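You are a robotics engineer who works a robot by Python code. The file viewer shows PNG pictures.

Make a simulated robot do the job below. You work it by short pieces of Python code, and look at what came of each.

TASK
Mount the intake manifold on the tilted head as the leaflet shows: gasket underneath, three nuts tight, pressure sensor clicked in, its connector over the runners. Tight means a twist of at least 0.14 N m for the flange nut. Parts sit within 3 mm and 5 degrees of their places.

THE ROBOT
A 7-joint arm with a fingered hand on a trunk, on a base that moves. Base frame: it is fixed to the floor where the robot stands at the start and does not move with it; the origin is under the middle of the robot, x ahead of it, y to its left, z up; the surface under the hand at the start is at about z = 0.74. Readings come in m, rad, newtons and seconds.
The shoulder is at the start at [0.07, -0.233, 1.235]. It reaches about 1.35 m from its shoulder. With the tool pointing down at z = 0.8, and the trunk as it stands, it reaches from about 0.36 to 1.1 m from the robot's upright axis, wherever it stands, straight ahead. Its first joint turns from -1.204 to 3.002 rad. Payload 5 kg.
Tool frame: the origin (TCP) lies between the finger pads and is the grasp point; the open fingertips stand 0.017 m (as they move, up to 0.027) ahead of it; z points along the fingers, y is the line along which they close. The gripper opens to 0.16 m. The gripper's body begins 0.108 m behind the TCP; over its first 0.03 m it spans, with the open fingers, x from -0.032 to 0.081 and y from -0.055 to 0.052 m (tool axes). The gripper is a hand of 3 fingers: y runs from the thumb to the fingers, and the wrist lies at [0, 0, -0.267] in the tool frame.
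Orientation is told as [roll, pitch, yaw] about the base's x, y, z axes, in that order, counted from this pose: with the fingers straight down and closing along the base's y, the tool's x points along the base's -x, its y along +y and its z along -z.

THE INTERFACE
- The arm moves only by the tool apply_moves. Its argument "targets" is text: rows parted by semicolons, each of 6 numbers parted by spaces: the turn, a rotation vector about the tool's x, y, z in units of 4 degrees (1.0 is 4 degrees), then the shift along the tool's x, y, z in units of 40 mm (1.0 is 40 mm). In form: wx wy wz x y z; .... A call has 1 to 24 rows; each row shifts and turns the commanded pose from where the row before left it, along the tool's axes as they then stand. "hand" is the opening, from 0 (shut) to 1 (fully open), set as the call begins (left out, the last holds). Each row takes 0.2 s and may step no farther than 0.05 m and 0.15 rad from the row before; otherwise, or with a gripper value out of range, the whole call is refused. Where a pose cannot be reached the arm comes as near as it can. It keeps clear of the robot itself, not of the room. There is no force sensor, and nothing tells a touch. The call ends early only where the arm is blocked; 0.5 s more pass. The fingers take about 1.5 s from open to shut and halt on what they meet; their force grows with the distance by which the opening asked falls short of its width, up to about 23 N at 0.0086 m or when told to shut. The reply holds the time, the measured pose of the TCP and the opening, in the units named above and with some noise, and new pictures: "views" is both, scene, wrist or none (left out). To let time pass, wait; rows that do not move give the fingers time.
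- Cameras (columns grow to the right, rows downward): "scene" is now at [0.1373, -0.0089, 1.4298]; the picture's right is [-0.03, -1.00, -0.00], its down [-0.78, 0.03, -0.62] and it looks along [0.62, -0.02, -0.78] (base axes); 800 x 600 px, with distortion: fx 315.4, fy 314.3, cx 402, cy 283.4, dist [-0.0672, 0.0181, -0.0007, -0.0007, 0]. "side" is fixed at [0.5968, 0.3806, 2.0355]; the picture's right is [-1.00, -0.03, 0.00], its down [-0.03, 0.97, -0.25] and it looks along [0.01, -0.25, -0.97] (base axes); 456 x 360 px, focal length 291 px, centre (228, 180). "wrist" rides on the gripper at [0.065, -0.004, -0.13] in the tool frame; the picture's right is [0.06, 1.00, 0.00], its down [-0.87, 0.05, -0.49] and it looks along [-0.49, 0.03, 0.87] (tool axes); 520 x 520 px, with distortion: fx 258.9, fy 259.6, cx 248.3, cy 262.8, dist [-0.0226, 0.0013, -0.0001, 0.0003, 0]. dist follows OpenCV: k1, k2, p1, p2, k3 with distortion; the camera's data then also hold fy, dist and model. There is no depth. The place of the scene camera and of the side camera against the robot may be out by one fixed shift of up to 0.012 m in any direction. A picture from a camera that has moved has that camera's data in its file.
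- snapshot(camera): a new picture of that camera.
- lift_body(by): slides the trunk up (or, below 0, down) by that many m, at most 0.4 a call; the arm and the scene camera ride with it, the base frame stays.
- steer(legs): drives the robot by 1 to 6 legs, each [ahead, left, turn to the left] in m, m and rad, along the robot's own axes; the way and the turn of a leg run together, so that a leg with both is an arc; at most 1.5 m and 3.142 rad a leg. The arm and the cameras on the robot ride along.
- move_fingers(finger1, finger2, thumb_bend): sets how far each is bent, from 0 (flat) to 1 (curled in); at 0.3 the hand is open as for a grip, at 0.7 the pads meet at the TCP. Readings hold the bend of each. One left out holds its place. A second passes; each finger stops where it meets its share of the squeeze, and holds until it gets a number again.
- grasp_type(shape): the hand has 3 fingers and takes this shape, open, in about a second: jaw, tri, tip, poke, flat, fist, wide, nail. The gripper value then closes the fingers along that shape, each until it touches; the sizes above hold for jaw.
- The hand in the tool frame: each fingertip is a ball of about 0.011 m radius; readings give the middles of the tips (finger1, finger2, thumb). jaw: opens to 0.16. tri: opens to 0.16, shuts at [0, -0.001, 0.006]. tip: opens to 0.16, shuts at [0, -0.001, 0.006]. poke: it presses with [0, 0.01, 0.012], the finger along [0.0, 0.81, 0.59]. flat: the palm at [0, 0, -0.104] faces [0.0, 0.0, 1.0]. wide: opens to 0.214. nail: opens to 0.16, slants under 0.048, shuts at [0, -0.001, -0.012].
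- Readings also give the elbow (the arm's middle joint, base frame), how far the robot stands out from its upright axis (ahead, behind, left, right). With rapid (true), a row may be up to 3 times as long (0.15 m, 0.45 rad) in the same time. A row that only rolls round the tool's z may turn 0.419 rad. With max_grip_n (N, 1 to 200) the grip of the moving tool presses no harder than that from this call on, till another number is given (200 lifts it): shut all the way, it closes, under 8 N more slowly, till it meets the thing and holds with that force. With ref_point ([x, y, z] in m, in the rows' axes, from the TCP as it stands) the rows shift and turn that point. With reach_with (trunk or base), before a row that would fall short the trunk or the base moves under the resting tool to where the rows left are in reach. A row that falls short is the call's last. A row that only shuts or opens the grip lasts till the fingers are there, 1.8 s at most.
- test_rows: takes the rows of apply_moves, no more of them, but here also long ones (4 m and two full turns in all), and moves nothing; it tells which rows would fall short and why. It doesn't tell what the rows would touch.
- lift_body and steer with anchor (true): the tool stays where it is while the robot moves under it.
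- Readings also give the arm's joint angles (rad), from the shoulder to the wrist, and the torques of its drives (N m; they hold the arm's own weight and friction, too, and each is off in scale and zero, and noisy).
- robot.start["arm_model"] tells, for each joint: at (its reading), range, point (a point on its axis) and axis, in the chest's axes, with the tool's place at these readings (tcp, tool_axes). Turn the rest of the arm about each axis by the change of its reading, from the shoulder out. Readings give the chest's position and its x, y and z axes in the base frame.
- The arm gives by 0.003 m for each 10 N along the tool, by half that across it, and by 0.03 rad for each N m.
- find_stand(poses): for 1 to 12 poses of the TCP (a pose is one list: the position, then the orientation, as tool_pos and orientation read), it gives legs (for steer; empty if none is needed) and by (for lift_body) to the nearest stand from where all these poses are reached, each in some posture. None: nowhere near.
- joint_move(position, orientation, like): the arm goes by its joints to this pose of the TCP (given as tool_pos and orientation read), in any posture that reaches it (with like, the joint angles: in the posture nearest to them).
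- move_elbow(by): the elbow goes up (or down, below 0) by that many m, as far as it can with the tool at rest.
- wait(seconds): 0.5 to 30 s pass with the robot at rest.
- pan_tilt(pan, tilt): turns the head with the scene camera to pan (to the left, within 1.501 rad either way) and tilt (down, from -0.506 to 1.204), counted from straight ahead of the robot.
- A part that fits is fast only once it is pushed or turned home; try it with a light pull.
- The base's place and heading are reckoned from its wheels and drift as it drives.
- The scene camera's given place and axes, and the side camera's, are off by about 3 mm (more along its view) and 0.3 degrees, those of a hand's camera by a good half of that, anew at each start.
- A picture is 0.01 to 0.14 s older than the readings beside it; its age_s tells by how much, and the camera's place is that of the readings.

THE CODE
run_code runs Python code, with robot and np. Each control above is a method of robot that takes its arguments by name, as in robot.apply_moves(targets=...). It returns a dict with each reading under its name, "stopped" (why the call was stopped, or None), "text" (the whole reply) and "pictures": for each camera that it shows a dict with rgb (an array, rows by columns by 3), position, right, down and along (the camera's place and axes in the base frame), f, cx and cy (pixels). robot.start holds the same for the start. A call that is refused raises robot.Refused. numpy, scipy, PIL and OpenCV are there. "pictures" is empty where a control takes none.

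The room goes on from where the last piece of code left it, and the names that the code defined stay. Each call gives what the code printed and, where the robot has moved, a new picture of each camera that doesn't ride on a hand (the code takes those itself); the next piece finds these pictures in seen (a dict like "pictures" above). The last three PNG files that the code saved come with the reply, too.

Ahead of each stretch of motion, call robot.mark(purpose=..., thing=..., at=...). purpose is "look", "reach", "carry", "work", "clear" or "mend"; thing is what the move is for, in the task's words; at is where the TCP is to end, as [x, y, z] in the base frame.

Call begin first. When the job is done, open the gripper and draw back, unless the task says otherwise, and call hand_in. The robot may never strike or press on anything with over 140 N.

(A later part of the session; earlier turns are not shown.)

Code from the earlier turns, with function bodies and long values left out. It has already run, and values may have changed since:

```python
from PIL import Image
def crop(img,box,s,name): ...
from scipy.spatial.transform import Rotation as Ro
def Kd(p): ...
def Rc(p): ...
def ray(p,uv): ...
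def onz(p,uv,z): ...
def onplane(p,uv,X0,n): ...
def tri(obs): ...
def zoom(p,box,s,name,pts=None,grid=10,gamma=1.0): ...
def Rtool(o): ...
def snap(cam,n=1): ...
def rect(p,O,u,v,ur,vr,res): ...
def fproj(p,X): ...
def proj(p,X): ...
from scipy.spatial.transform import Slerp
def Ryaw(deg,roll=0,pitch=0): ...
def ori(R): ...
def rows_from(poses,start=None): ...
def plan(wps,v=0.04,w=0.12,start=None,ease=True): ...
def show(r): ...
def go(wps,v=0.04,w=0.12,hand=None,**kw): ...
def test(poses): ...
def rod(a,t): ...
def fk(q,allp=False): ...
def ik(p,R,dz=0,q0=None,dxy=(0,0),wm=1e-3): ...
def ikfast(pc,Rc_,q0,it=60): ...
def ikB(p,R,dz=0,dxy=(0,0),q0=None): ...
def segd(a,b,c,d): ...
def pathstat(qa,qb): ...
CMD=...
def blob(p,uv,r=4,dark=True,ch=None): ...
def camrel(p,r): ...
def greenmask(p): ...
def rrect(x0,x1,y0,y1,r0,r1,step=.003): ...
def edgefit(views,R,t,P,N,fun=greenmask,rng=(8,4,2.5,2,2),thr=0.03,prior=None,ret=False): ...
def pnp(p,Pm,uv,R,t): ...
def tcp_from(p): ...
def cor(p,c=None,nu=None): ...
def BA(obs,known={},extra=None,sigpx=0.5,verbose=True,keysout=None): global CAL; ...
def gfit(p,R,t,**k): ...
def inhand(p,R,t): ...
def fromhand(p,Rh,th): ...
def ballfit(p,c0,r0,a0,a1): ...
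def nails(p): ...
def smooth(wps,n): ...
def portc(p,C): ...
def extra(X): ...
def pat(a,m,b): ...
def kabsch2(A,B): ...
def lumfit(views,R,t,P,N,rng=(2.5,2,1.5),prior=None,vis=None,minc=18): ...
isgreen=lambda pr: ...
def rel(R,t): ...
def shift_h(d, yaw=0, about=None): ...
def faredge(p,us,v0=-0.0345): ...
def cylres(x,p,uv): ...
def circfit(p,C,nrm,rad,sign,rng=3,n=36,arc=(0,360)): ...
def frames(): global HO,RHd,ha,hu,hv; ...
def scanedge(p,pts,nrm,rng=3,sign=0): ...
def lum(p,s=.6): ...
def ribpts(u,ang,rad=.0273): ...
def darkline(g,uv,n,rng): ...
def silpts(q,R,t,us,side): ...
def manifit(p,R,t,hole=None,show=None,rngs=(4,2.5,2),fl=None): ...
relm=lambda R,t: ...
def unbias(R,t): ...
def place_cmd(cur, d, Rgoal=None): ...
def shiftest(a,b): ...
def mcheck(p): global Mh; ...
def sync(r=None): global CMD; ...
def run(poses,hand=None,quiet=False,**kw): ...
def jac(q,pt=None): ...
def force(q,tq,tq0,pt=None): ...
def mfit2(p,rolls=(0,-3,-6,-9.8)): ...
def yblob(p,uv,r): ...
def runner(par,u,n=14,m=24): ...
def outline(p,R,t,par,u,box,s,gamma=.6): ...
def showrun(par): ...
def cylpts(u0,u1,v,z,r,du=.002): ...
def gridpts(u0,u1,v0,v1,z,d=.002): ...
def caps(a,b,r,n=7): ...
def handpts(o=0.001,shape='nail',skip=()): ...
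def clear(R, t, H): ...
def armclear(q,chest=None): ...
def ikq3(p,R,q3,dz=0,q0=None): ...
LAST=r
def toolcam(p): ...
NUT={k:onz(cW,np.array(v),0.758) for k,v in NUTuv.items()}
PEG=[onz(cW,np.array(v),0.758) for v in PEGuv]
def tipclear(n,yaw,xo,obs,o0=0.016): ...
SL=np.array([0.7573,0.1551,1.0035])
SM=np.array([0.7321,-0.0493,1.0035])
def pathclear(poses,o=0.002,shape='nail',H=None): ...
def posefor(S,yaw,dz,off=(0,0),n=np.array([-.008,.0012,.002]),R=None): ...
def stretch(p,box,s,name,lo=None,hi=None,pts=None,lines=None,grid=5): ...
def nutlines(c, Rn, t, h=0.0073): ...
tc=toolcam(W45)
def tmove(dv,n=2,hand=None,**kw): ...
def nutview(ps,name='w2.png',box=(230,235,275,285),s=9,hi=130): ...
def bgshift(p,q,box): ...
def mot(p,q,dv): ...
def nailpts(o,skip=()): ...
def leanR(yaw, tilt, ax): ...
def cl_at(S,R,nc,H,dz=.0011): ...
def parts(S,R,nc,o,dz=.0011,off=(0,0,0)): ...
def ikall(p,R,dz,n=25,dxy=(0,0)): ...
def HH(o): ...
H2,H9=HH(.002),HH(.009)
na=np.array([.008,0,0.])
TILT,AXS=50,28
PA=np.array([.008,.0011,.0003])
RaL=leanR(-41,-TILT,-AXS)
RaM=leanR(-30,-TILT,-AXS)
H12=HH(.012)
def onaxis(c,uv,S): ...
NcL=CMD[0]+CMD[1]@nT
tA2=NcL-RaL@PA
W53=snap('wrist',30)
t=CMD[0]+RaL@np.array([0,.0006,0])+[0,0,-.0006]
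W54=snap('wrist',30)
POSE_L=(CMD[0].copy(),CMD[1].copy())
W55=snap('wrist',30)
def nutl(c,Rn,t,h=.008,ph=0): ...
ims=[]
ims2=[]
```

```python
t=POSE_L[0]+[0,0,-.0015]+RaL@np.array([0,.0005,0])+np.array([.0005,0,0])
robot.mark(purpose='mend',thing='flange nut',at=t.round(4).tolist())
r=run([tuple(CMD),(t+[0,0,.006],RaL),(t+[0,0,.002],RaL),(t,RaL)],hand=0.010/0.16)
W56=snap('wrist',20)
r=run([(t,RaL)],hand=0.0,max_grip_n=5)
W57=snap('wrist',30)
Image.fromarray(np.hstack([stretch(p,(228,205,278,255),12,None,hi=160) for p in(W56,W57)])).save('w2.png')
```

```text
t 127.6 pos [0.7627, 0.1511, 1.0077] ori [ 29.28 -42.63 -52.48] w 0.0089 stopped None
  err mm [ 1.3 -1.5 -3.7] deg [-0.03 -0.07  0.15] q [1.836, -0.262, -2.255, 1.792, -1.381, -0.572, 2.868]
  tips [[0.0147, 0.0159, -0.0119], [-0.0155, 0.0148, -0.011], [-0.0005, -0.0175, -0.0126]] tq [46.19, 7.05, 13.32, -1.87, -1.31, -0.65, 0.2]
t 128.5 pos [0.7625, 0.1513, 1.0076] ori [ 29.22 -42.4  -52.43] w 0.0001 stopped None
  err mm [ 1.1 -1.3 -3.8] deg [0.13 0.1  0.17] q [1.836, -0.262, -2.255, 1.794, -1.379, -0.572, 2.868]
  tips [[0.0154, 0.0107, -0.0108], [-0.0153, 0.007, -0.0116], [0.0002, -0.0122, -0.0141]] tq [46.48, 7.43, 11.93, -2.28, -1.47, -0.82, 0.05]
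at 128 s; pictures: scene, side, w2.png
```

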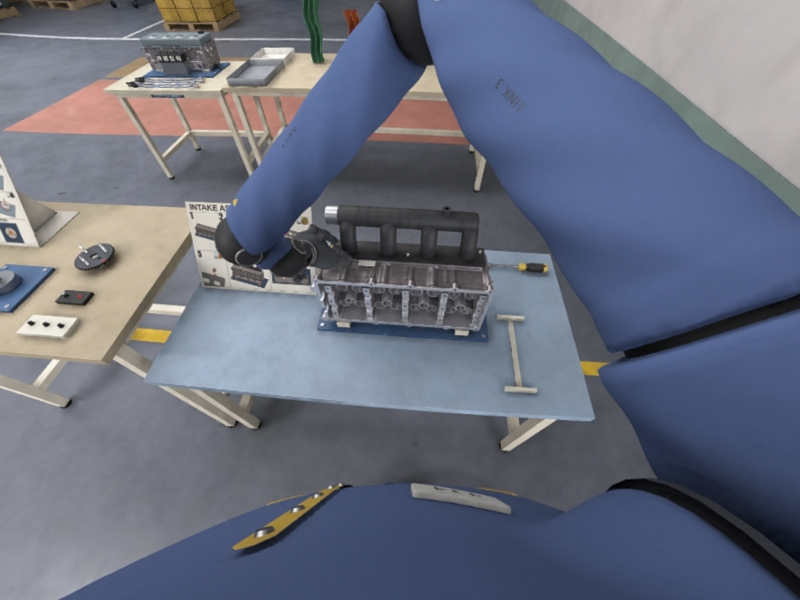

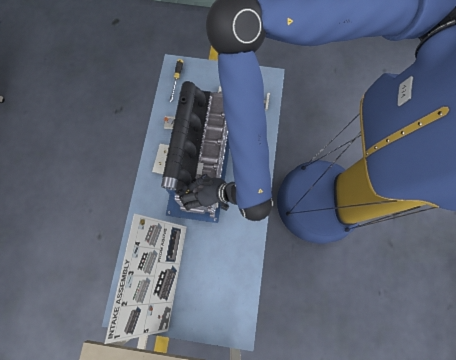

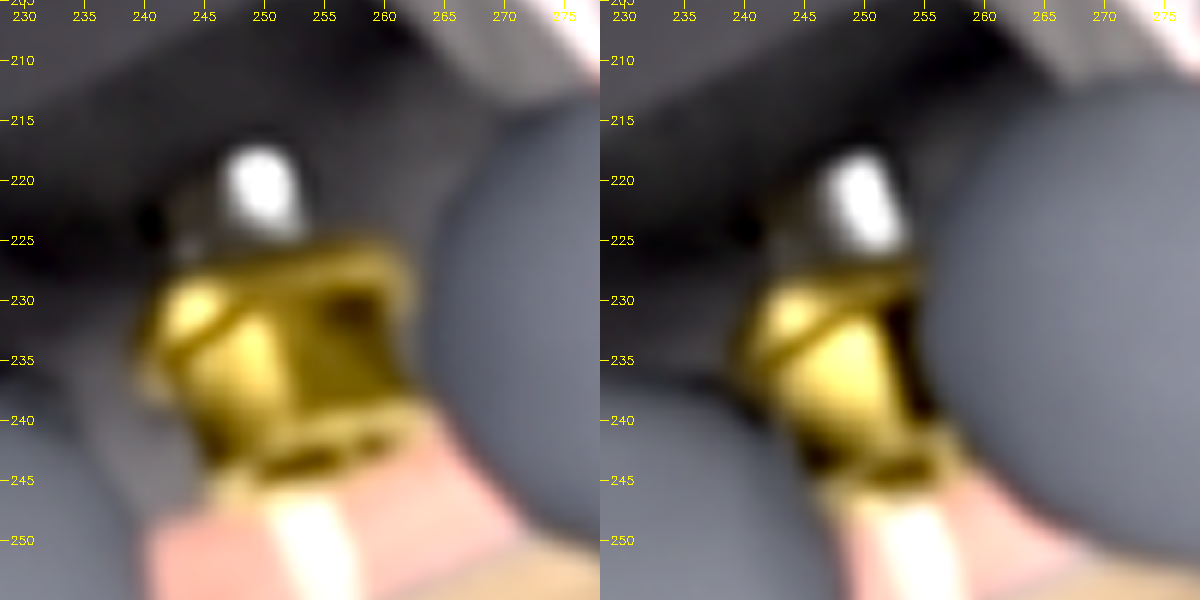

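```python
POSE_L=(CMD[0].copy(),CMD[1].copy());REP_L=np.array(LAST['tool_pos'])
NA=np.array([.0072,.0012,.0000]);piv=POSE_L[0]+RaL@NA
robot.mark(purpose='carry',thing='flange nut',at=(SM+[0,0,.002]-RaM@PA).round(4).tolist())
def aM(piv,yaw):
    R=leanR(yaw,-TILT,-AXS);return (piv-R@NA,R)
r=run([aM(piv+[0,0,.001],-39),aM(piv+[0,0,.0025],-37)])
W58=snap('wrist',30)
Image.fromarray(np.hstack([stretch(p,(228,205,278,255),12,None,hi=160) for p in(W57,W58)])).save('w2.png')
```

```text
t 129.3 pos [0.761, 0.1531, 1.0106] ori [ 29.34 -42.74 -48.7 ] w 0.0001 stopped None
  err mm [-0.7  0.3 -3.3] deg [-0.08 -0.18 -0.03] q [1.854, -0.246, -2.269, 1.829, -1.326, -0.616, 2.815]
  tips [[0.0152, 0.012, -0.0103], [-0.0153, 0.007, -0.0116], [0.0001, -0.0121, -0.0135]] tq [47.87, 8.57, 12.8, -2.71, -1.73, -1.09, 0.11]
at 129 s; pictures: scene, side, w2.png
```

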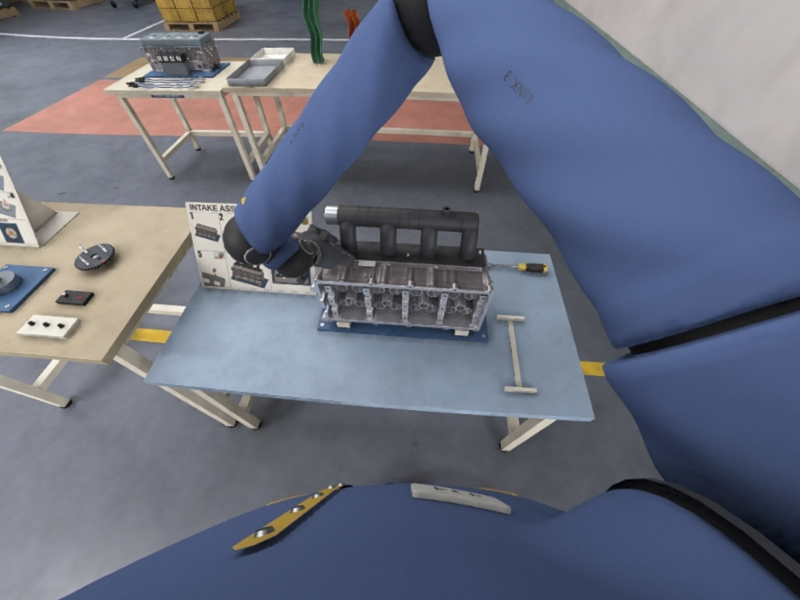

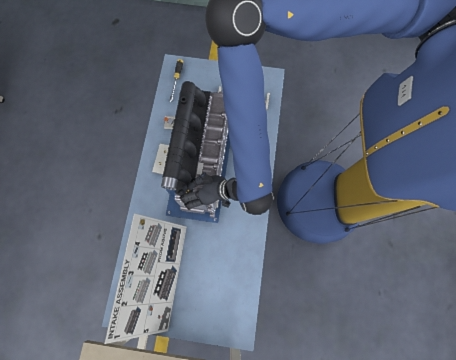

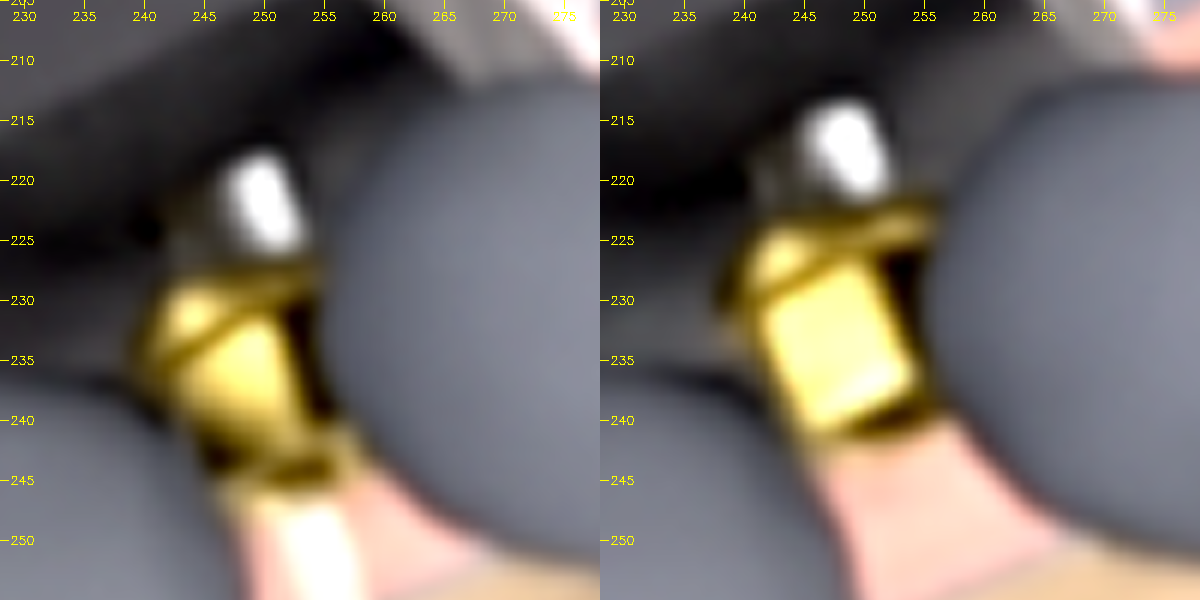

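```python
obs=[(p,.002,.005) for p in PEG]+[(NUT['A'],.0065,.008)]
for xo in(-.008,.008):print('B',xo,[(y,round(tipclear(NUT['B'],y,xo,obs,o0=.012)*1e3,1)) for y in range(-120,121,10)])
obs=[(p,.002,.005) for p in PEG]+[(NUT['B'],.0065,.008)]
for xo in(-.008,.008):print('A',xo,[(y,round(tipclear(NUT['A'],y,xo,obs,o0=.012)*1e3,1)) for y in range(-120,121,10)])
for yaw in range(-52,-30,3):print(yaw,pathclear([posefor(SL,yaw,z) for z in(.014,.008,.004)],H=H2),pathclear([posefor(SL,yaw,z) for z in(.014,.008,.004)],H=H9))
for y in range(-42,-25,3):print(y,[round(float(cl_at(SL,leanR(y,-TILT,-AXS),na,H,dz=.008)[0])*1e3,1) for H in(H2,H9)])
```

```text
B -0.008 [(-120, np.float64(-1.6)), (-110, np.float64(-0.5)), (-100, np.float64(0.7)), (-90, np.float64(-0.3)), (-80, np.float64(-1.8)), (-70, np.float64(-2.2)), (-60, np.float64(-1.8)), (-50, np.float64(-1.2)), (-40, np.float64(0.5)), (-30, np.float64(2.5)), (-20, np.float64(0.4)), (-10, np.float64(-1.5)), (0, np.float64(-2.8)), (10, np.float64(-2.9)), (20, np.float64(-2.5)), (30, np.float64(-2.5)), (40, np.float64(-2.0)), (50, np.float64(-0.9)), (60, np.float64(0.4)), (70, np.float64(-0.7)), (80, np.float64(-2.3)), (90, np.float64(-2.5)), (100, np.float64(-2.5)), (110, np.float64(-2.4)), (120, np.float64(-1.3))]
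B 0.008 [(-120, np.float64(-2.5)), (-110, np.float64(-1.6)), (-100, np.float64(0.9)), (-90, np.float64(4.2)), (-80, np.float64(2.9)), (-70, np.float64(0.9)), (-60, np.float64(-1.2)), (-50, np.float64(-2.6)), (-40, np.float64(-3.0)), (-30, np.float64(-2.3)), (-20, np.float64(-2.5)), (-10, np.float64(-2.3)), (0, np.float64(-1.3)), (10, np.float64(0.6)), (20, np.float64(3.0)), (30, np.float64(4.1)), (40, np.float64(1.8)), (50, np.float64(-0.0)), (60, np.float64(-1.5)), (70, np.float64(-1.9)), (80, np.float64(-2.1)), (90, np.float64(-1.5)), (100, np.float64(0.4)), (110, np.float64(0.2)), (120, np.float64(-0.8))]
A -0.008 [(-120, np.float64(-2.5)), (-110, np.float64(-2.5)), (-100, np.float64(-2.3)), (-90, np.float64(-1.7)), (-80, np.float64(-1.5)), (-70, np.float64(-1.0)), (-60, np.float64(-0.4)), (-50, np.float64(1.1)), (-40, np.float64(3.4)), (-30, np.float64(3.8)), (-20, np.float64(2.5)), (-10, np.float64(1.2)), (0, np.float64(-0.2)), (10, np.float64(-1.5)), (20, np.float64(-2.6)), (30, np.float64(-3.4)), (40, np.float64(-3.7)), (50, np.float64(-3.8)), (60, np.float64(-3.8)), (70, np.float64(-3.8)), (80, np.float64(-3.5)), (90, np.float64(-2.8)), (100, np.float64(-1.8)), (110, np.float64(-0.7)), (120, np.float64(0.5))]
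A 0.008 [(-120, np.float64(3.6)), (-110, np.float64(2.4)), (-100, np.float64(1.1)), (-90, np.float64(-0.1)), (-80, np.float64(-1.3)), (-70, np.float64(-2.4)), (-60, np.float64(-3.2)), (-50, np.float64(-3.7)), (-40, np.float64(-3.8)), (-30, np.float64(-3.8)), (-20, np.float64(-3.8)), (-10, np.float64(-3.6)), (0, np.float64(-3.0)), (10, np.float64(-2.1)), (20, np.float64(-0.9)), (30, np.float64(-0.4)), (40, np.float64(-0.9)), (50, np.float64(0.5)), (60, np.float64(1.9)), (70, np.float64(2.8)), (80, np.float64(1.6)), (90, np.float64(0.5)), (100, np.float64(-0.8)), (110, np.float64(-1.5)), (120, np.float64(-2.1))]
-52 [0, 0, 0] [1, 1, 0]
-49 [2, 2, 2] [3, 3, 2]
-46 [4, 4, 3] [5, 5, 4]
-43 [5, 6, 5] [7, 7, 6]
-40 [7, 8, 7] [9, 9, 8]
-37 [9, 10, 9] [11, 11, 9]
-34 [11, 12, 11] [13, 12, 11]
-31 [11, 10, 9] [12, 10, 10]
-42 [8.5, 7.7]
-39 [7.2, 6.2]
-36 [5.7, 4.9]
-33 [4.1, 3.4]
-30 [2.0, 1.7]
-27 [-0.1, -0.2]
at 129 s; pictures: none, as the robot has not moved
```

```python
NB=np.array([0.9277,-0.0219,0.7623]);RB=Ryaw(-30);GT=np.array([-.008,.001,-.0065])
tB=NB-RB@GT
R0=CMD[1].copy();p0=CMD[0].copy()
sl=Slerp([0,1],Ro.from_matrix([R0,Ryaw(-30)]));Rs=lambda a:sl(a).as_matrix()
wps=[(p0-R0[:,2]*.025+[0,0,.004],R0),(np.array([.715,.15,1.08]),Rs(.25)),(np.array([.755,.12,1.145]),Rs(.65)),(np.array([.86,.05,1.145]),Rs(.95)),(np.array([.935,0.0,1.06]),RB),(np.array([.935,-.012,.90]),RB),(tB+[0.002,0,.06],RB),(tB+[0,0,.015],RB)]
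P=smooth(wps,22);print(pathclear(P,H=H12));test(P)
robot.mark(purpose='clear',thing='flange nut',at=wps[1][0].round(4).tolist())
r=run([tuple(CMD)],hand=0.012/0.16)
robot.mark(purpose='reach',thing='flange nut',at=tB.round(4).tolist())
if min(pathclear(P[2:],H=H12))>=8:
    r=run(P)
    W59=snap('wrist',16);c=toolcam(W59)
    zoom(W59,(180,190,320,320),8,'w.png',pts=proj(c,[RB.T@(NB-CMD[0])]));print(armclear(LAST['joint angles']))
```

```text
[9, 17, 27, 39, 49, 51, 55, 46, 38, 50, 66, 77, 82, 67, 43, 42, 61, 66, 65, 65, 67, 68]
every row is in reach
fingertips at the last pose, as now bent (base frame): [[0.915, -0.002, 0.778], [0.938, -0.021, 0.78], [0.916, -0.03, 0.781]]
t 130.5 pos [0.7608, 0.1531, 1.0108] ori [ 29.45 -42.69 -48.64] w 0.0107 stopped None
  err mm [-0.9  0.3 -3.1] deg [ 0.02 -0.21  0.1 ] q [1.854, -0.246, -2.269, 1.829, -1.326, -0.616, 2.815]
  tips [[0.0149, 0.0174, -0.0111], [-0.0151, 0.0161, -0.0121], [-0.0001, -0.0181, -0.0127]] tq [46.23, 8.04, 12.05, -2.35, -1.68, -0.73, 0.0]
Traceback (most recent call last):
  File "code116", line 12, in <module>
    r=run(P)
  File "code68", line 8, in run
    r=_run(poses,hand,quiet,**kw)
  File "code10", line 45, in run
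    r=robot.apply_moves(**a);LAST=r
Refused: row 12 steps farther than a row can; nothing moved
at 131 s; pictures: scene, side
```

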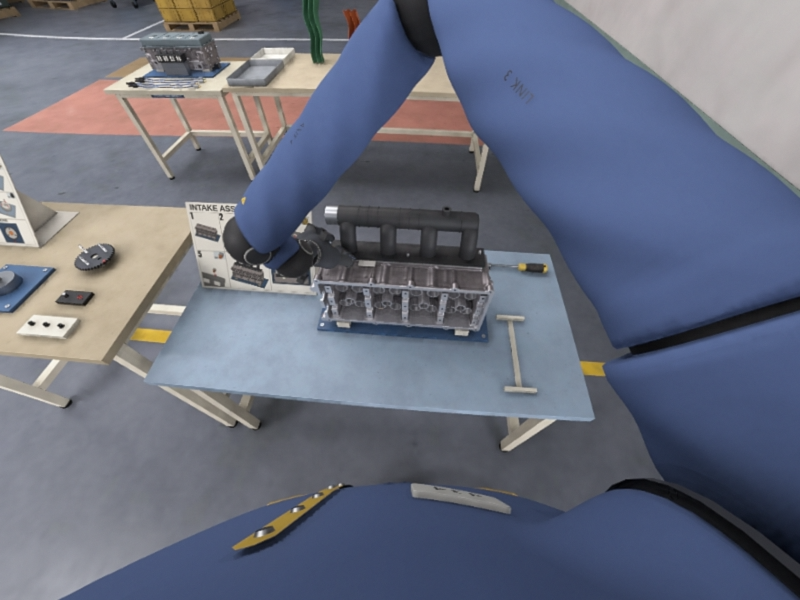

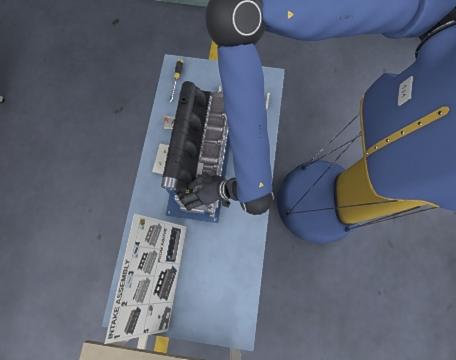

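```python
def stepok(P):
    pr=[tuple(CMD)]+list(P)
    return all(np.linalg.norm(pr[i+1][0]-pr[i][0])<.0495 and Ro.from_matrix(pr[i][1].T@pr[i+1][1]).magnitude()<.148 for i in range(len(P)))
def smooth2(wps,n=3,a=None):
    dense=[tuple(CMD)]+plan(wps,v=0.001,w=0.003,ease=False)
    while True:
        s=np.linspace(0,1,n+1)[1:];aa=a or min(.3,3.5/n)
        vv=np.minimum(1,np.minimum((s-.5/n)/aa,(1-s+.5/n)/aa));c=np.cumsum(vv)/vv.sum()
        P=[dense[int(round(x*(len(dense)-1)))] for x in c]
        if stepok(P): return P
        n+=1
print(CMD[0],p0)
P=smooth2(wps,22);print(len(P),pathclear(P,H=H12))
if len(P)<=24 and min(pathclear(P[2:],H=H12))>=8:
    r=run(P)
    W59=snap('wrist',16);c=toolcam(W59)
    zoom(W59,(180,190,320,320),8,'w.png',pts=proj(c,[RB.T@(NB-CMD[0])]));print(armclear(LAST['joint angles']))
```

```text
[0.7617 0.1528 1.0139] [0.7617 0.1528 1.0139]
22 [10, 22, 34, 48, 51, 54, 52, 43, 38, 53, 66, 76, 83, 77, 52, 39, 47, 67, 66, 65, 67, 68]
t 135.9 pos [0.9233, -0.0194, 0.7685] ori [  0.    -0.34 -30.02] w 0.0111 stopped None
  err mm [ 3.  -0.6 -2.3] deg [-0.17 -0.3  -0.02] q [1.47, 0.08, -2.206, 0.976, -0.963, 0.243, 1.531]
  tips [[0.0149, 0.0174, -0.0111], [-0.0151, 0.0161, -0.0121], [-0.0001, -0.0181, -0.0127]] tq [61.47, -0.41, 12.83, -4.36, 0.0, 0.29, 0.02]
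0.08354137918140277
at 136 s; pictures: scene, side, w.png
```

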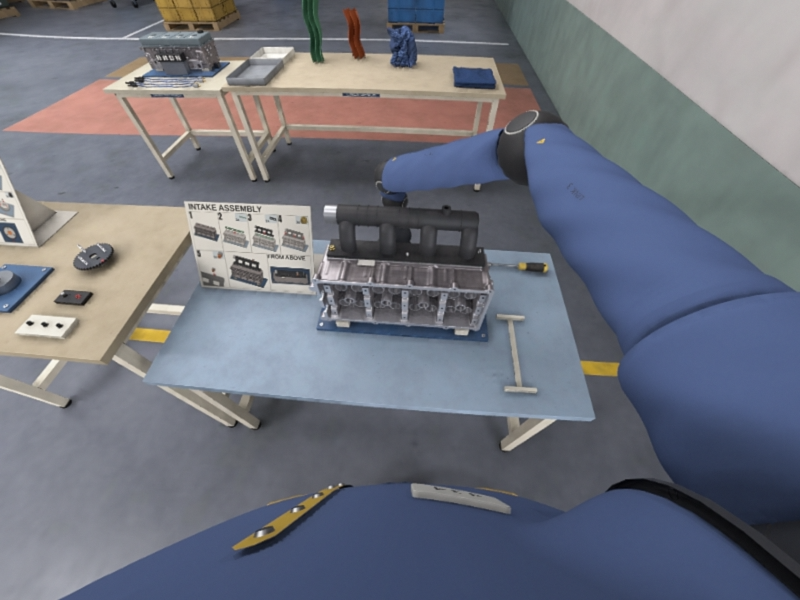

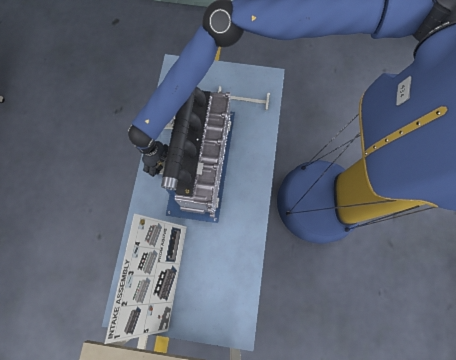

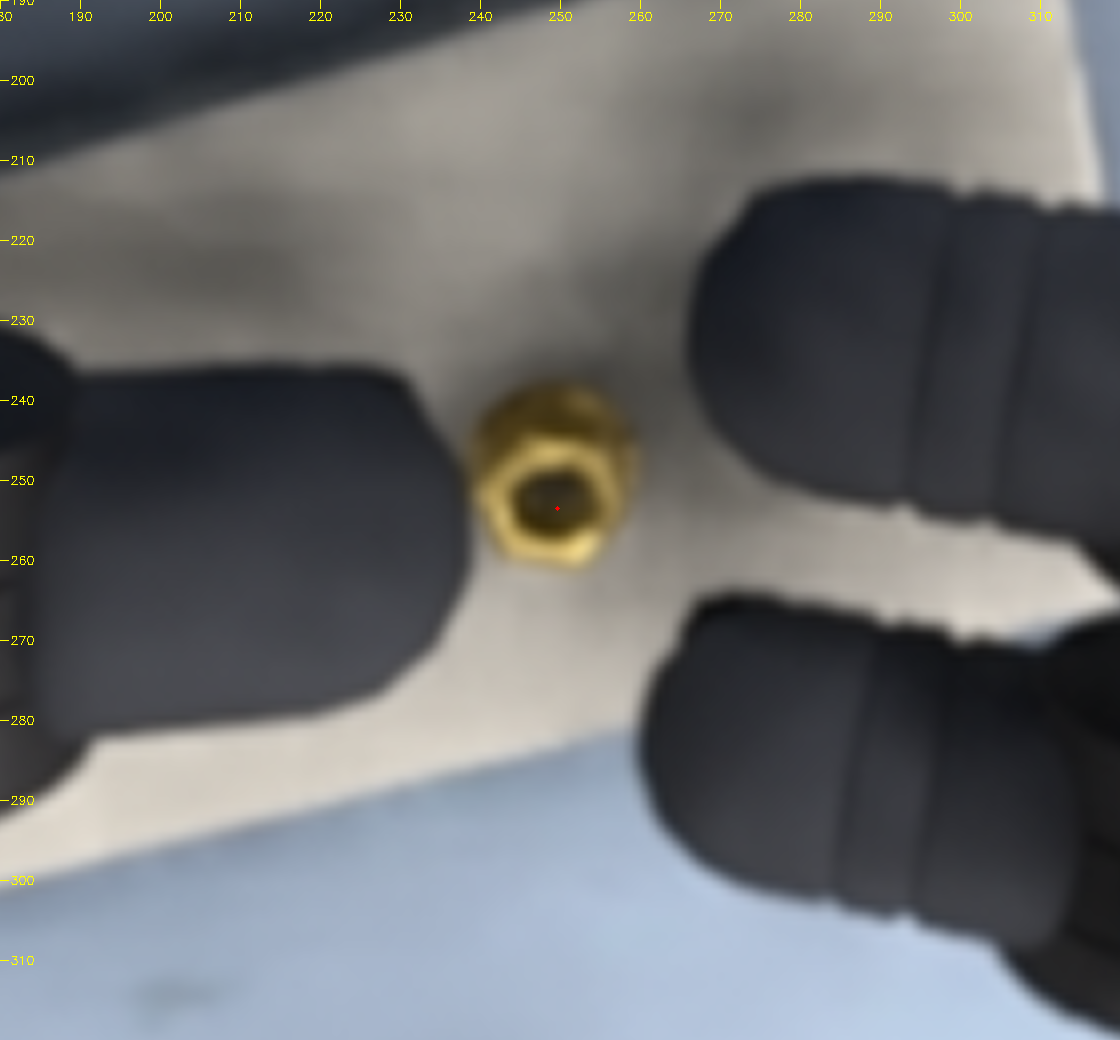

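```python
t=tB+RB@np.array([.0002,-.0002,0])+[0,0,.0002]
r=run(smooth2([(t,RB)],3))
W60=snap('wrist',12)
r=run([(t,RB)],hand=0.0,max_grip_n=5)
W61=snap('wrist',12)
Image.fromarray(np.hstack([zoom(p,(215,230,290,300),8,None,pts=proj(tc,[GT]),gamma=.7) for p in(W60,W61)])).save('w.png')
```

```text
t 137.0 pos [0.9223, -0.0204, 0.753] ori [  0.    -0.29 -30.02] w 0.0111 stopped None
  err mm [ 2.3 -1.6 -3. ] deg [-0.14 -0.25 -0.02] q [1.44, 0.079, -2.182, 0.944, -0.976, 0.225, 1.503]
  tips [[0.0149, 0.0174, -0.0111], [-0.0151, 0.0161, -0.0121], [-0.0001, -0.0181, -0.0127]] tq [61.78, -0.25, 12.85, -3.47, 0.08, 0.11, 0.11]
t 137.9 pos [0.9226, -0.02, 0.7533] ori [  0.    -0.4  -29.97] w 0.002 stopped None
  err mm [ 2.6 -1.2 -2.7] deg [-0.2  -0.35  0.03] q [1.442, 0.079, -2.182, 0.944, -0.976, 0.225, 1.503]
  tips [[0.0155, 0.009, -0.0127], [-0.0152, 0.0127, -0.0122], [0.0003, -0.0139, -0.0132]] tq [61.39, 0.73, 12.55, -3.3, 0.14, 0.12, 0.06]
at 138 s; pictures: scene, side, w.png
```

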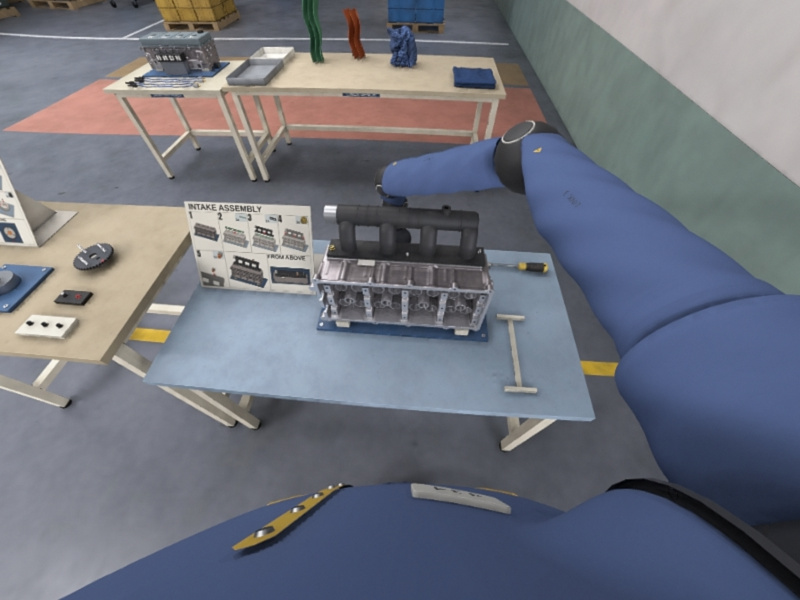

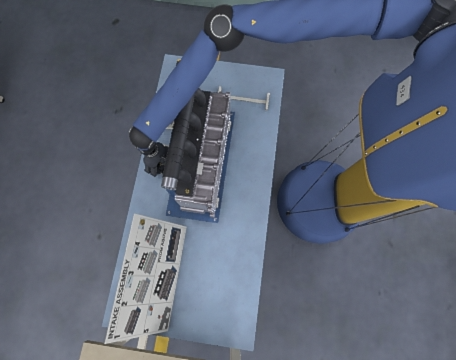

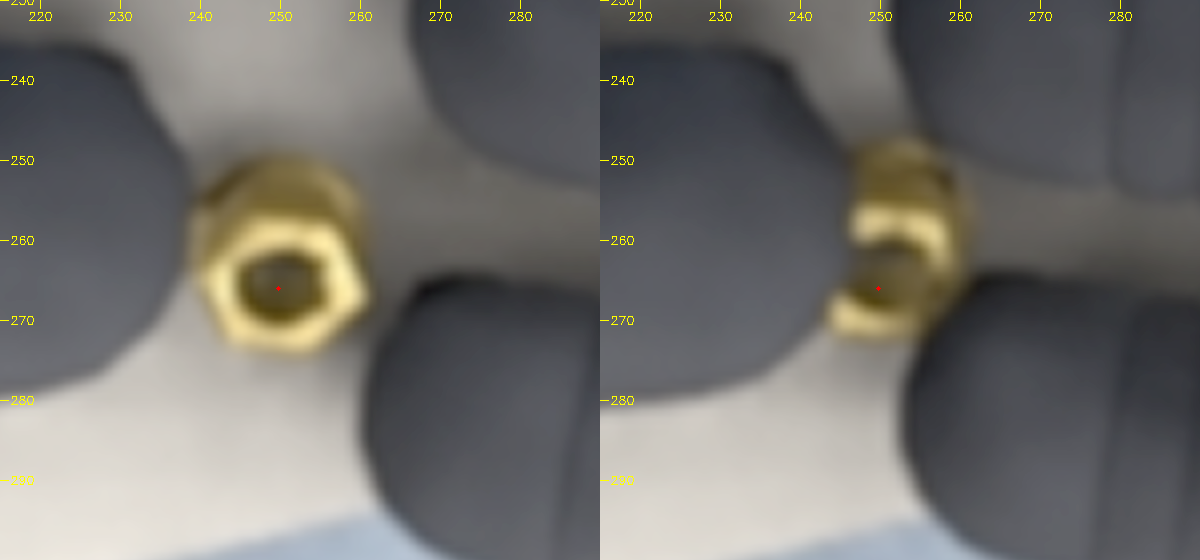

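```python
SLc=np.array([0.7579,0.1586,1.0072-.0015])  # stud tip in the commanded frame
NBt=np.array([-.0075,.0015,.0015])
RS=Ryaw(-43)
tS=SLc+[0,0,.0042]-RS@NBt
robot.mark(purpose='carry',thing='flange nut',at=tS.round(4).tolist())
p0=CMD[0].copy()
r=run([(p0+[0,0,z],RB) for z in(.003,.009,.017,.025)],quiet=True)
W62=snap('wrist',8);print(r['fingertips'])
h2=(tS+RS@np.array([.024,0,-.014]),RS)
if r['fingertips'][1][1]>.0102 and r['fingertips'][2][1]<-.012:
    wps=[([0.932,-0.008,0.90],Ryaw(-31)),([0.93,0.035,1.06],Ryaw(-34)),([0.87,0.09,1.14],Ryaw(-37)),([0.785,0.148,1.147],Ryaw(-41)),(h2[0]+[-.004,0.002,0.07],RS),h2]
    P=smooth2(wps,19);print(pathclear(P,H=H2))
    r=run(P)
    W63=snap('wrist',24)
    Image.fromarray(np.hstack([stretch(W62,(230,235,275,300),12,None),stretch(W63,(230,235,275,300),12,None,hi=130,pts=proj(tc,[RS.T@(SLc+[0,0,.0042]-CMD[0])]))])).save('w2.png')
```

```text
[[0.0149, 0.0086, -0.0128], [-0.015, 0.0115, -0.0109], [0.0007, -0.0123, -0.0142]]
[65, 66, 69, 59, 40, 38, 56, 68, 72, 65, 58, 44, 41, 41, 37, 27, 23, 25, 26]
t 143.4 pos [0.7339, 0.1767, 1.0219] ori [  0.11  -0.17 -42.69] w 0.0015 stopped None
  err mm [ 0.1 -2.3 -3.5] deg [-0.03 -0.2   0.31] q [1.785, 0.016, -1.986, 1.56, -1.166, 0.209, 2.288]
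  tips [[0.0149, 0.0086, -0.0128], [-0.0147, 0.0119, -0.012], [-0.0003, -0.0134, -0.0129]] tq [53.33, 3.52, 17.84, -3.16, 0.16, 0.22, 0.07]
at 143 s; pictures: scene, side, w2.png
```

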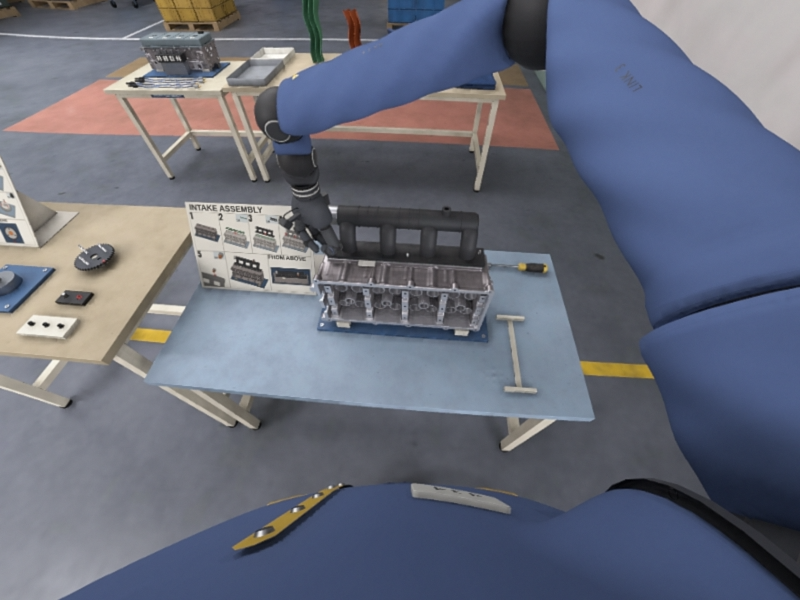

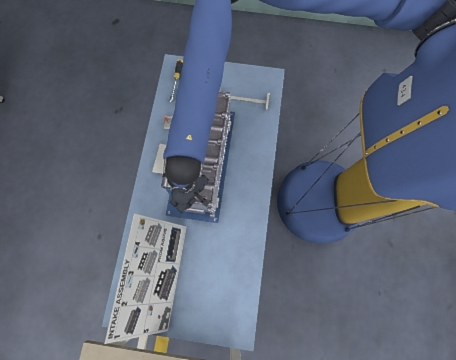

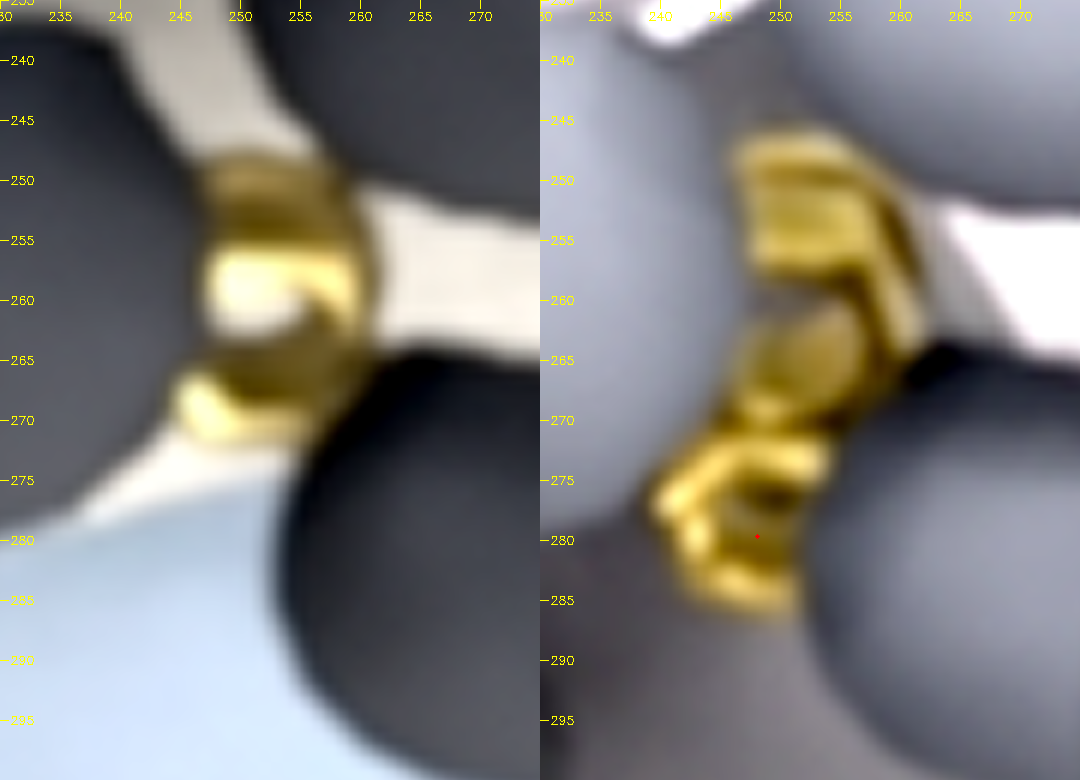

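```python
nb=onz(tc,np.array([251.3,256.5]),.0020);st=onz(tc,np.array([249.0,278.5]),.0155);print(nb,st)
Lt=CMD[0]+RS@st;print(Lt)
tS=Lt-RS@nb
r=run(smooth2([(tS+[0,0,.006]+RS@np.array([.005,0,0]),RS),(tS+[0,0,.0012],RS)],5))
W64=snap('wrist',24)
r=tmove([0,0,1.3],n=1)
W65=snap('wrist',24)
mot(W64,W65,[0,0,1.3])
nutview([W63,W64,W65],box=(230,232,275,285))
```

```text
[-0.0065  0.0019  0.002 ] [-0.0305  0.002   0.0155]
[0.7575 0.1597 1.0099]
t 144.9 pos [0.7514, 0.1622, 1.0106] ori [  0.11  -0.29 -42.69] w 0.0013 stopped None
  err mm [-0.1 -0.6 -2.5] deg [-0.11 -0.29  0.31] q [1.772, 0.033, -2.002, 1.534, -1.157, 0.206, 2.248]
  tips [[0.0149, 0.0086, -0.0128], [-0.0154, 0.0118, -0.0118], [-0.0003, -0.0134, -0.0129]] tq [54.37, 3.62, 18.0, -3.11, 0.09, 0.25, 0.07]
t 145.5 pos [0.7513, 0.1618, 1.0104] ori [  0.11  -0.29 -42.69] w 0.0013 stopped None
  err mm [-0.2 -1.  -1.4] deg [-0.11 -0.29  0.31] q [1.77, 0.031, -2.002, 1.532, -1.155, 0.204, 2.246]
  tips [[0.0151, 0.0076, -0.0131], [-0.0146, 0.0111, -0.0125], [-0.0003, -0.0134, -0.0129]] tq [54.37, 4.26, 17.54, -2.65, 0.1, 0.04, 0.17]
(array([-0.43,  2.12]), 0.991) [0.27 2.4 ]
(array([-0.13,  0.21]), 0.998) [0.06 0.54]
(array([ 0.48, -0.02]), 0.999) [0.58 0.16]
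nut (array([-0.04, -0.19]), 0.985) thumb (array([0.03, 0.12]), 0.997) f2 (array([-0.04,  0.08]), 0.997)
at 146 s; pictures: scene, side, w2.png
```

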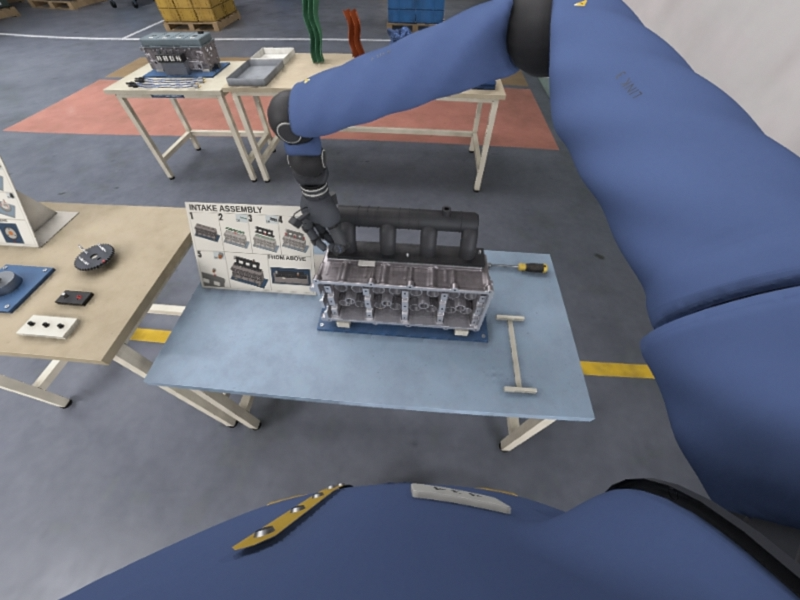

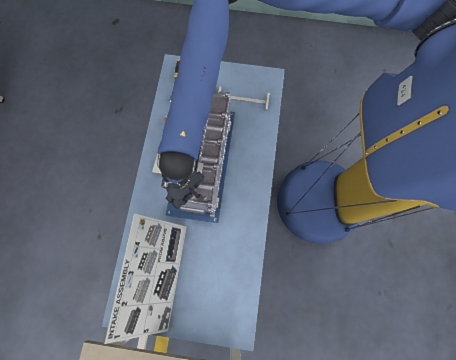

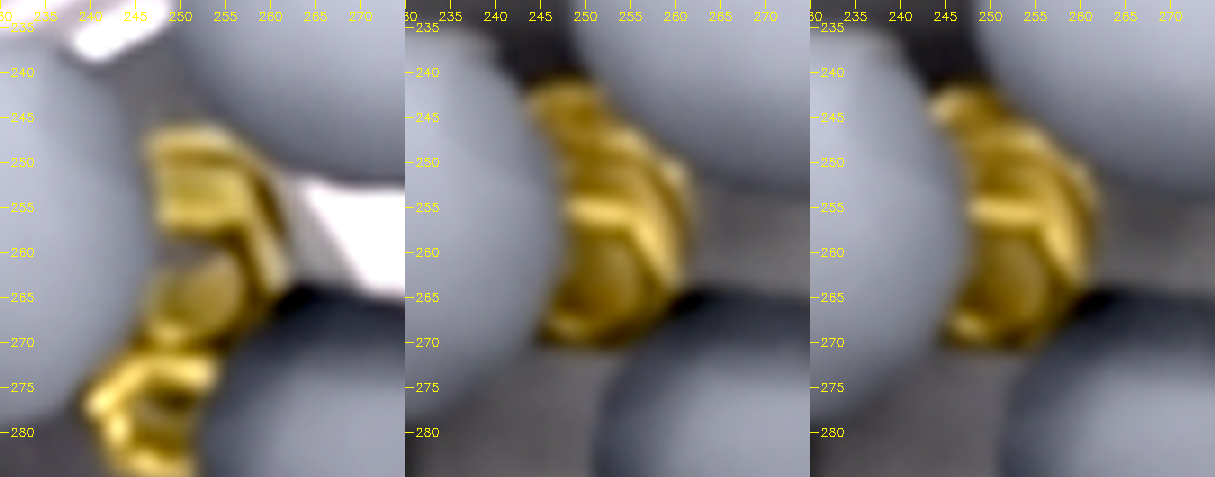

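```python
r=tmove([-1.1,-.3,1.0],n=1)
W66=snap('wrist',24)
mot(W65,W66,[-1.1,-.3,1.0])
nutview([W64,W65,W66],box=(230,232,275,285))
```

```text
t 146.3 pos [0.7524, 0.1607, 1.0097] ori [  0.11  -0.29 -42.69] w 0.0004 stopped None
  err mm [ 0.3 -1.1 -1.1] deg [-0.11 -0.29  0.31] q [1.772, 0.031, -2.011, 1.532, -1.147, 0.208, 2.248]
  tips [[0.0151, 0.0076, -0.0131], [-0.0148, 0.0122, -0.0106], [-0.0003, -0.0134, -0.0129]] tq [54.61, 3.77, 17.2, -3.55, 0.14, 0.17, 0.04]
(array([1.22, 1.58]), 0.989) [1.09 0.49]
(array([ 0.45, -0.41]), 0.996) [ 0.65 -1.28]
(array([ 0.89, -0.41]), 0.998) [ 1.01 -0.82]
nut (array([ 0.92, -0.04]), 0.944) thumb (array([-0.02,  0.13]), 0.997) f2 (array([ 0.28, -0.03]), 0.996)
at 146 s; pictures: scene, side, w2.png
```

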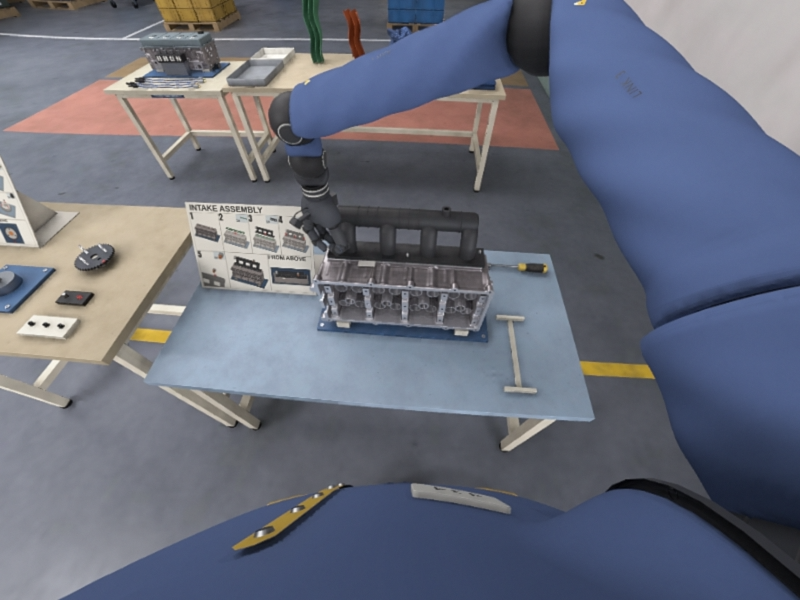

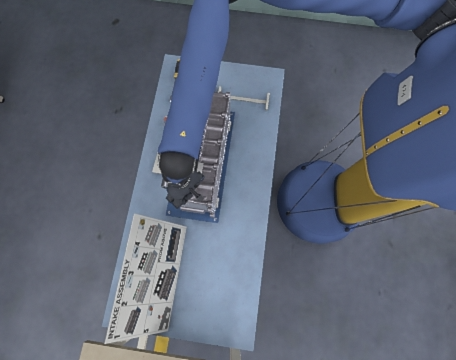

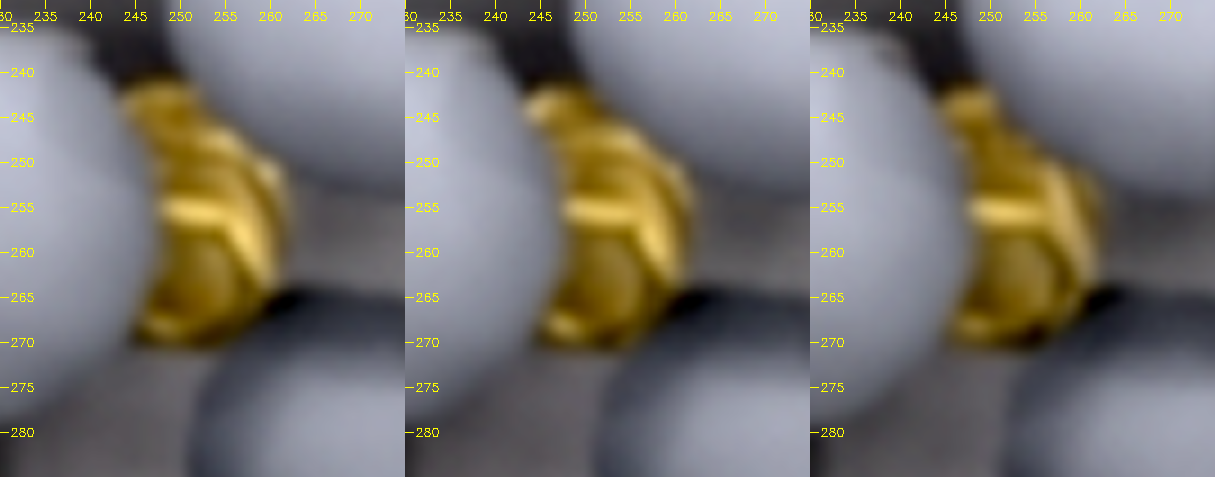

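```python
r=tmove([-.4,0,.9],n=1)
W67=snap('wrist',24)
mot(W66,W67,[-.4,0,.9])
nutview([W65,W66,W67],box=(230,232,275,285))
```

```text
t 146.8 pos [0.7527, 0.1592, 1.0094] ori [  0.11  -0.29 -42.69] w 0.0005 stopped None
  err mm [ 0.3 -2.3 -0.5] deg [-0.11 -0.29  0.31] q [1.772, 0.031, -2.011, 1.532, -1.147, 0.206, 2.248]
  tips [[0.0151, 0.0076, -0.0131], [-0.0148, 0.0122, -0.0106], [-0.0003, -0.0134, -0.0129]] tq [52.26, 4.36, 16.58, -2.93, 0.09, 0.12, 0.06]
(array([ 0.5 , -0.68]), 0.996) [0.29 1.16]
(array([ 0.29, -1.15]), 0.996) [ 0.09 -0.25]
(array([ 0.61, -0.81]), 0.999) [ 0.52 -0.24]
nut (array([-0.52,  0.13]), 0.952) thumb (array([-0.49, -0.24]), 0.99) f2 (array([ 0.28, -0.1 ]), 0.997)
at 147 s; pictures: scene, side, w2.png
```

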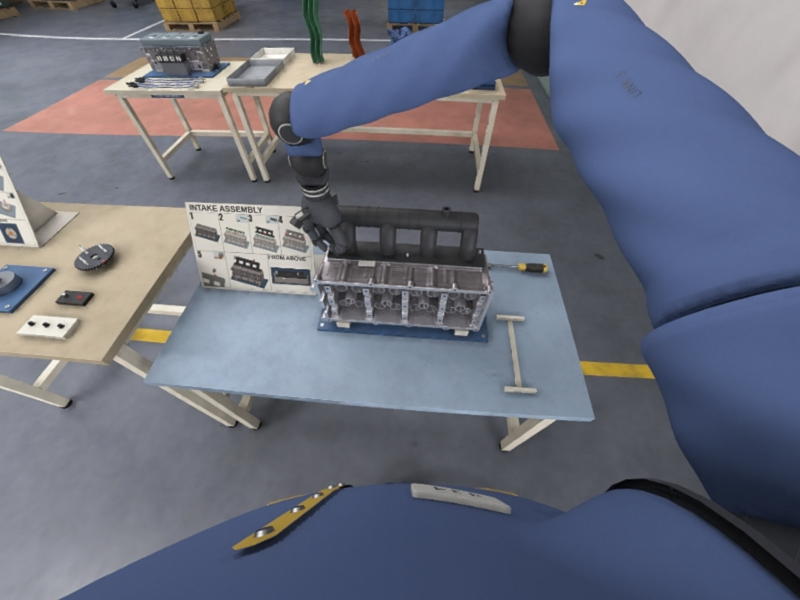

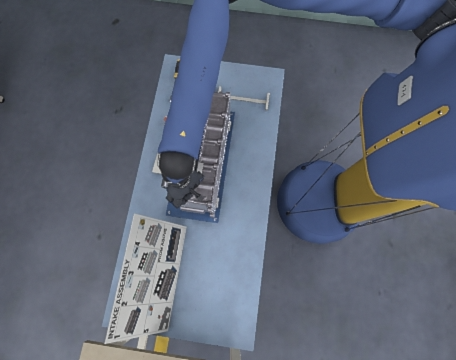

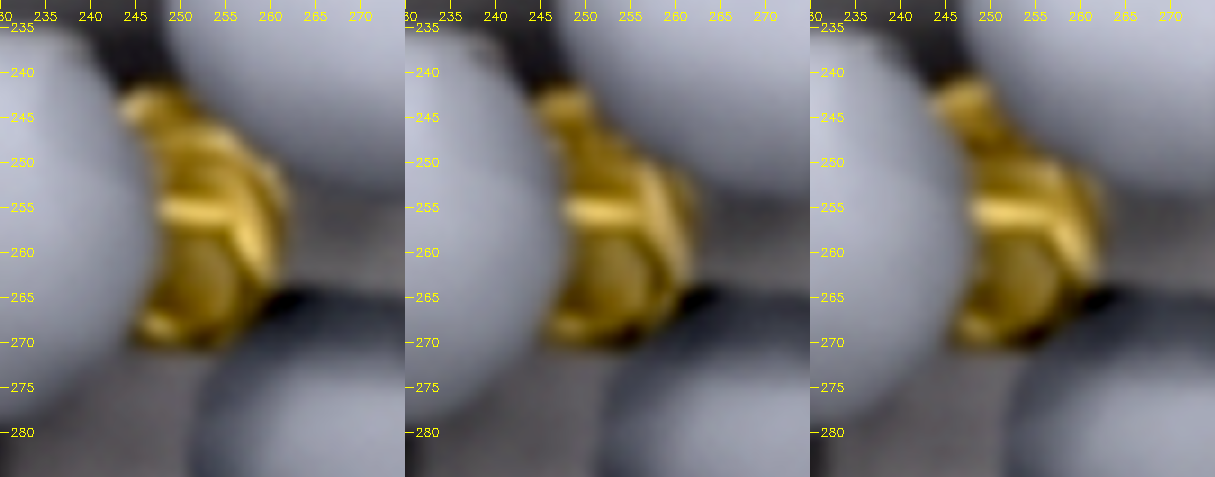

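```python
W67=snap('wrist',60);S67=snap('scene',30)
Image.fromarray(np.hstack([stretch(p,(238,236,268,276),14,None,hi=110) for p in(W65,W66,W67)])).save('w2.png')
stretch(S67,(315,230,350,262),24,'s.png',hi=160,pts=proj(cor(S67),[SL]))
```

```text
at 147 s; pictures: w2.png, s.png
```

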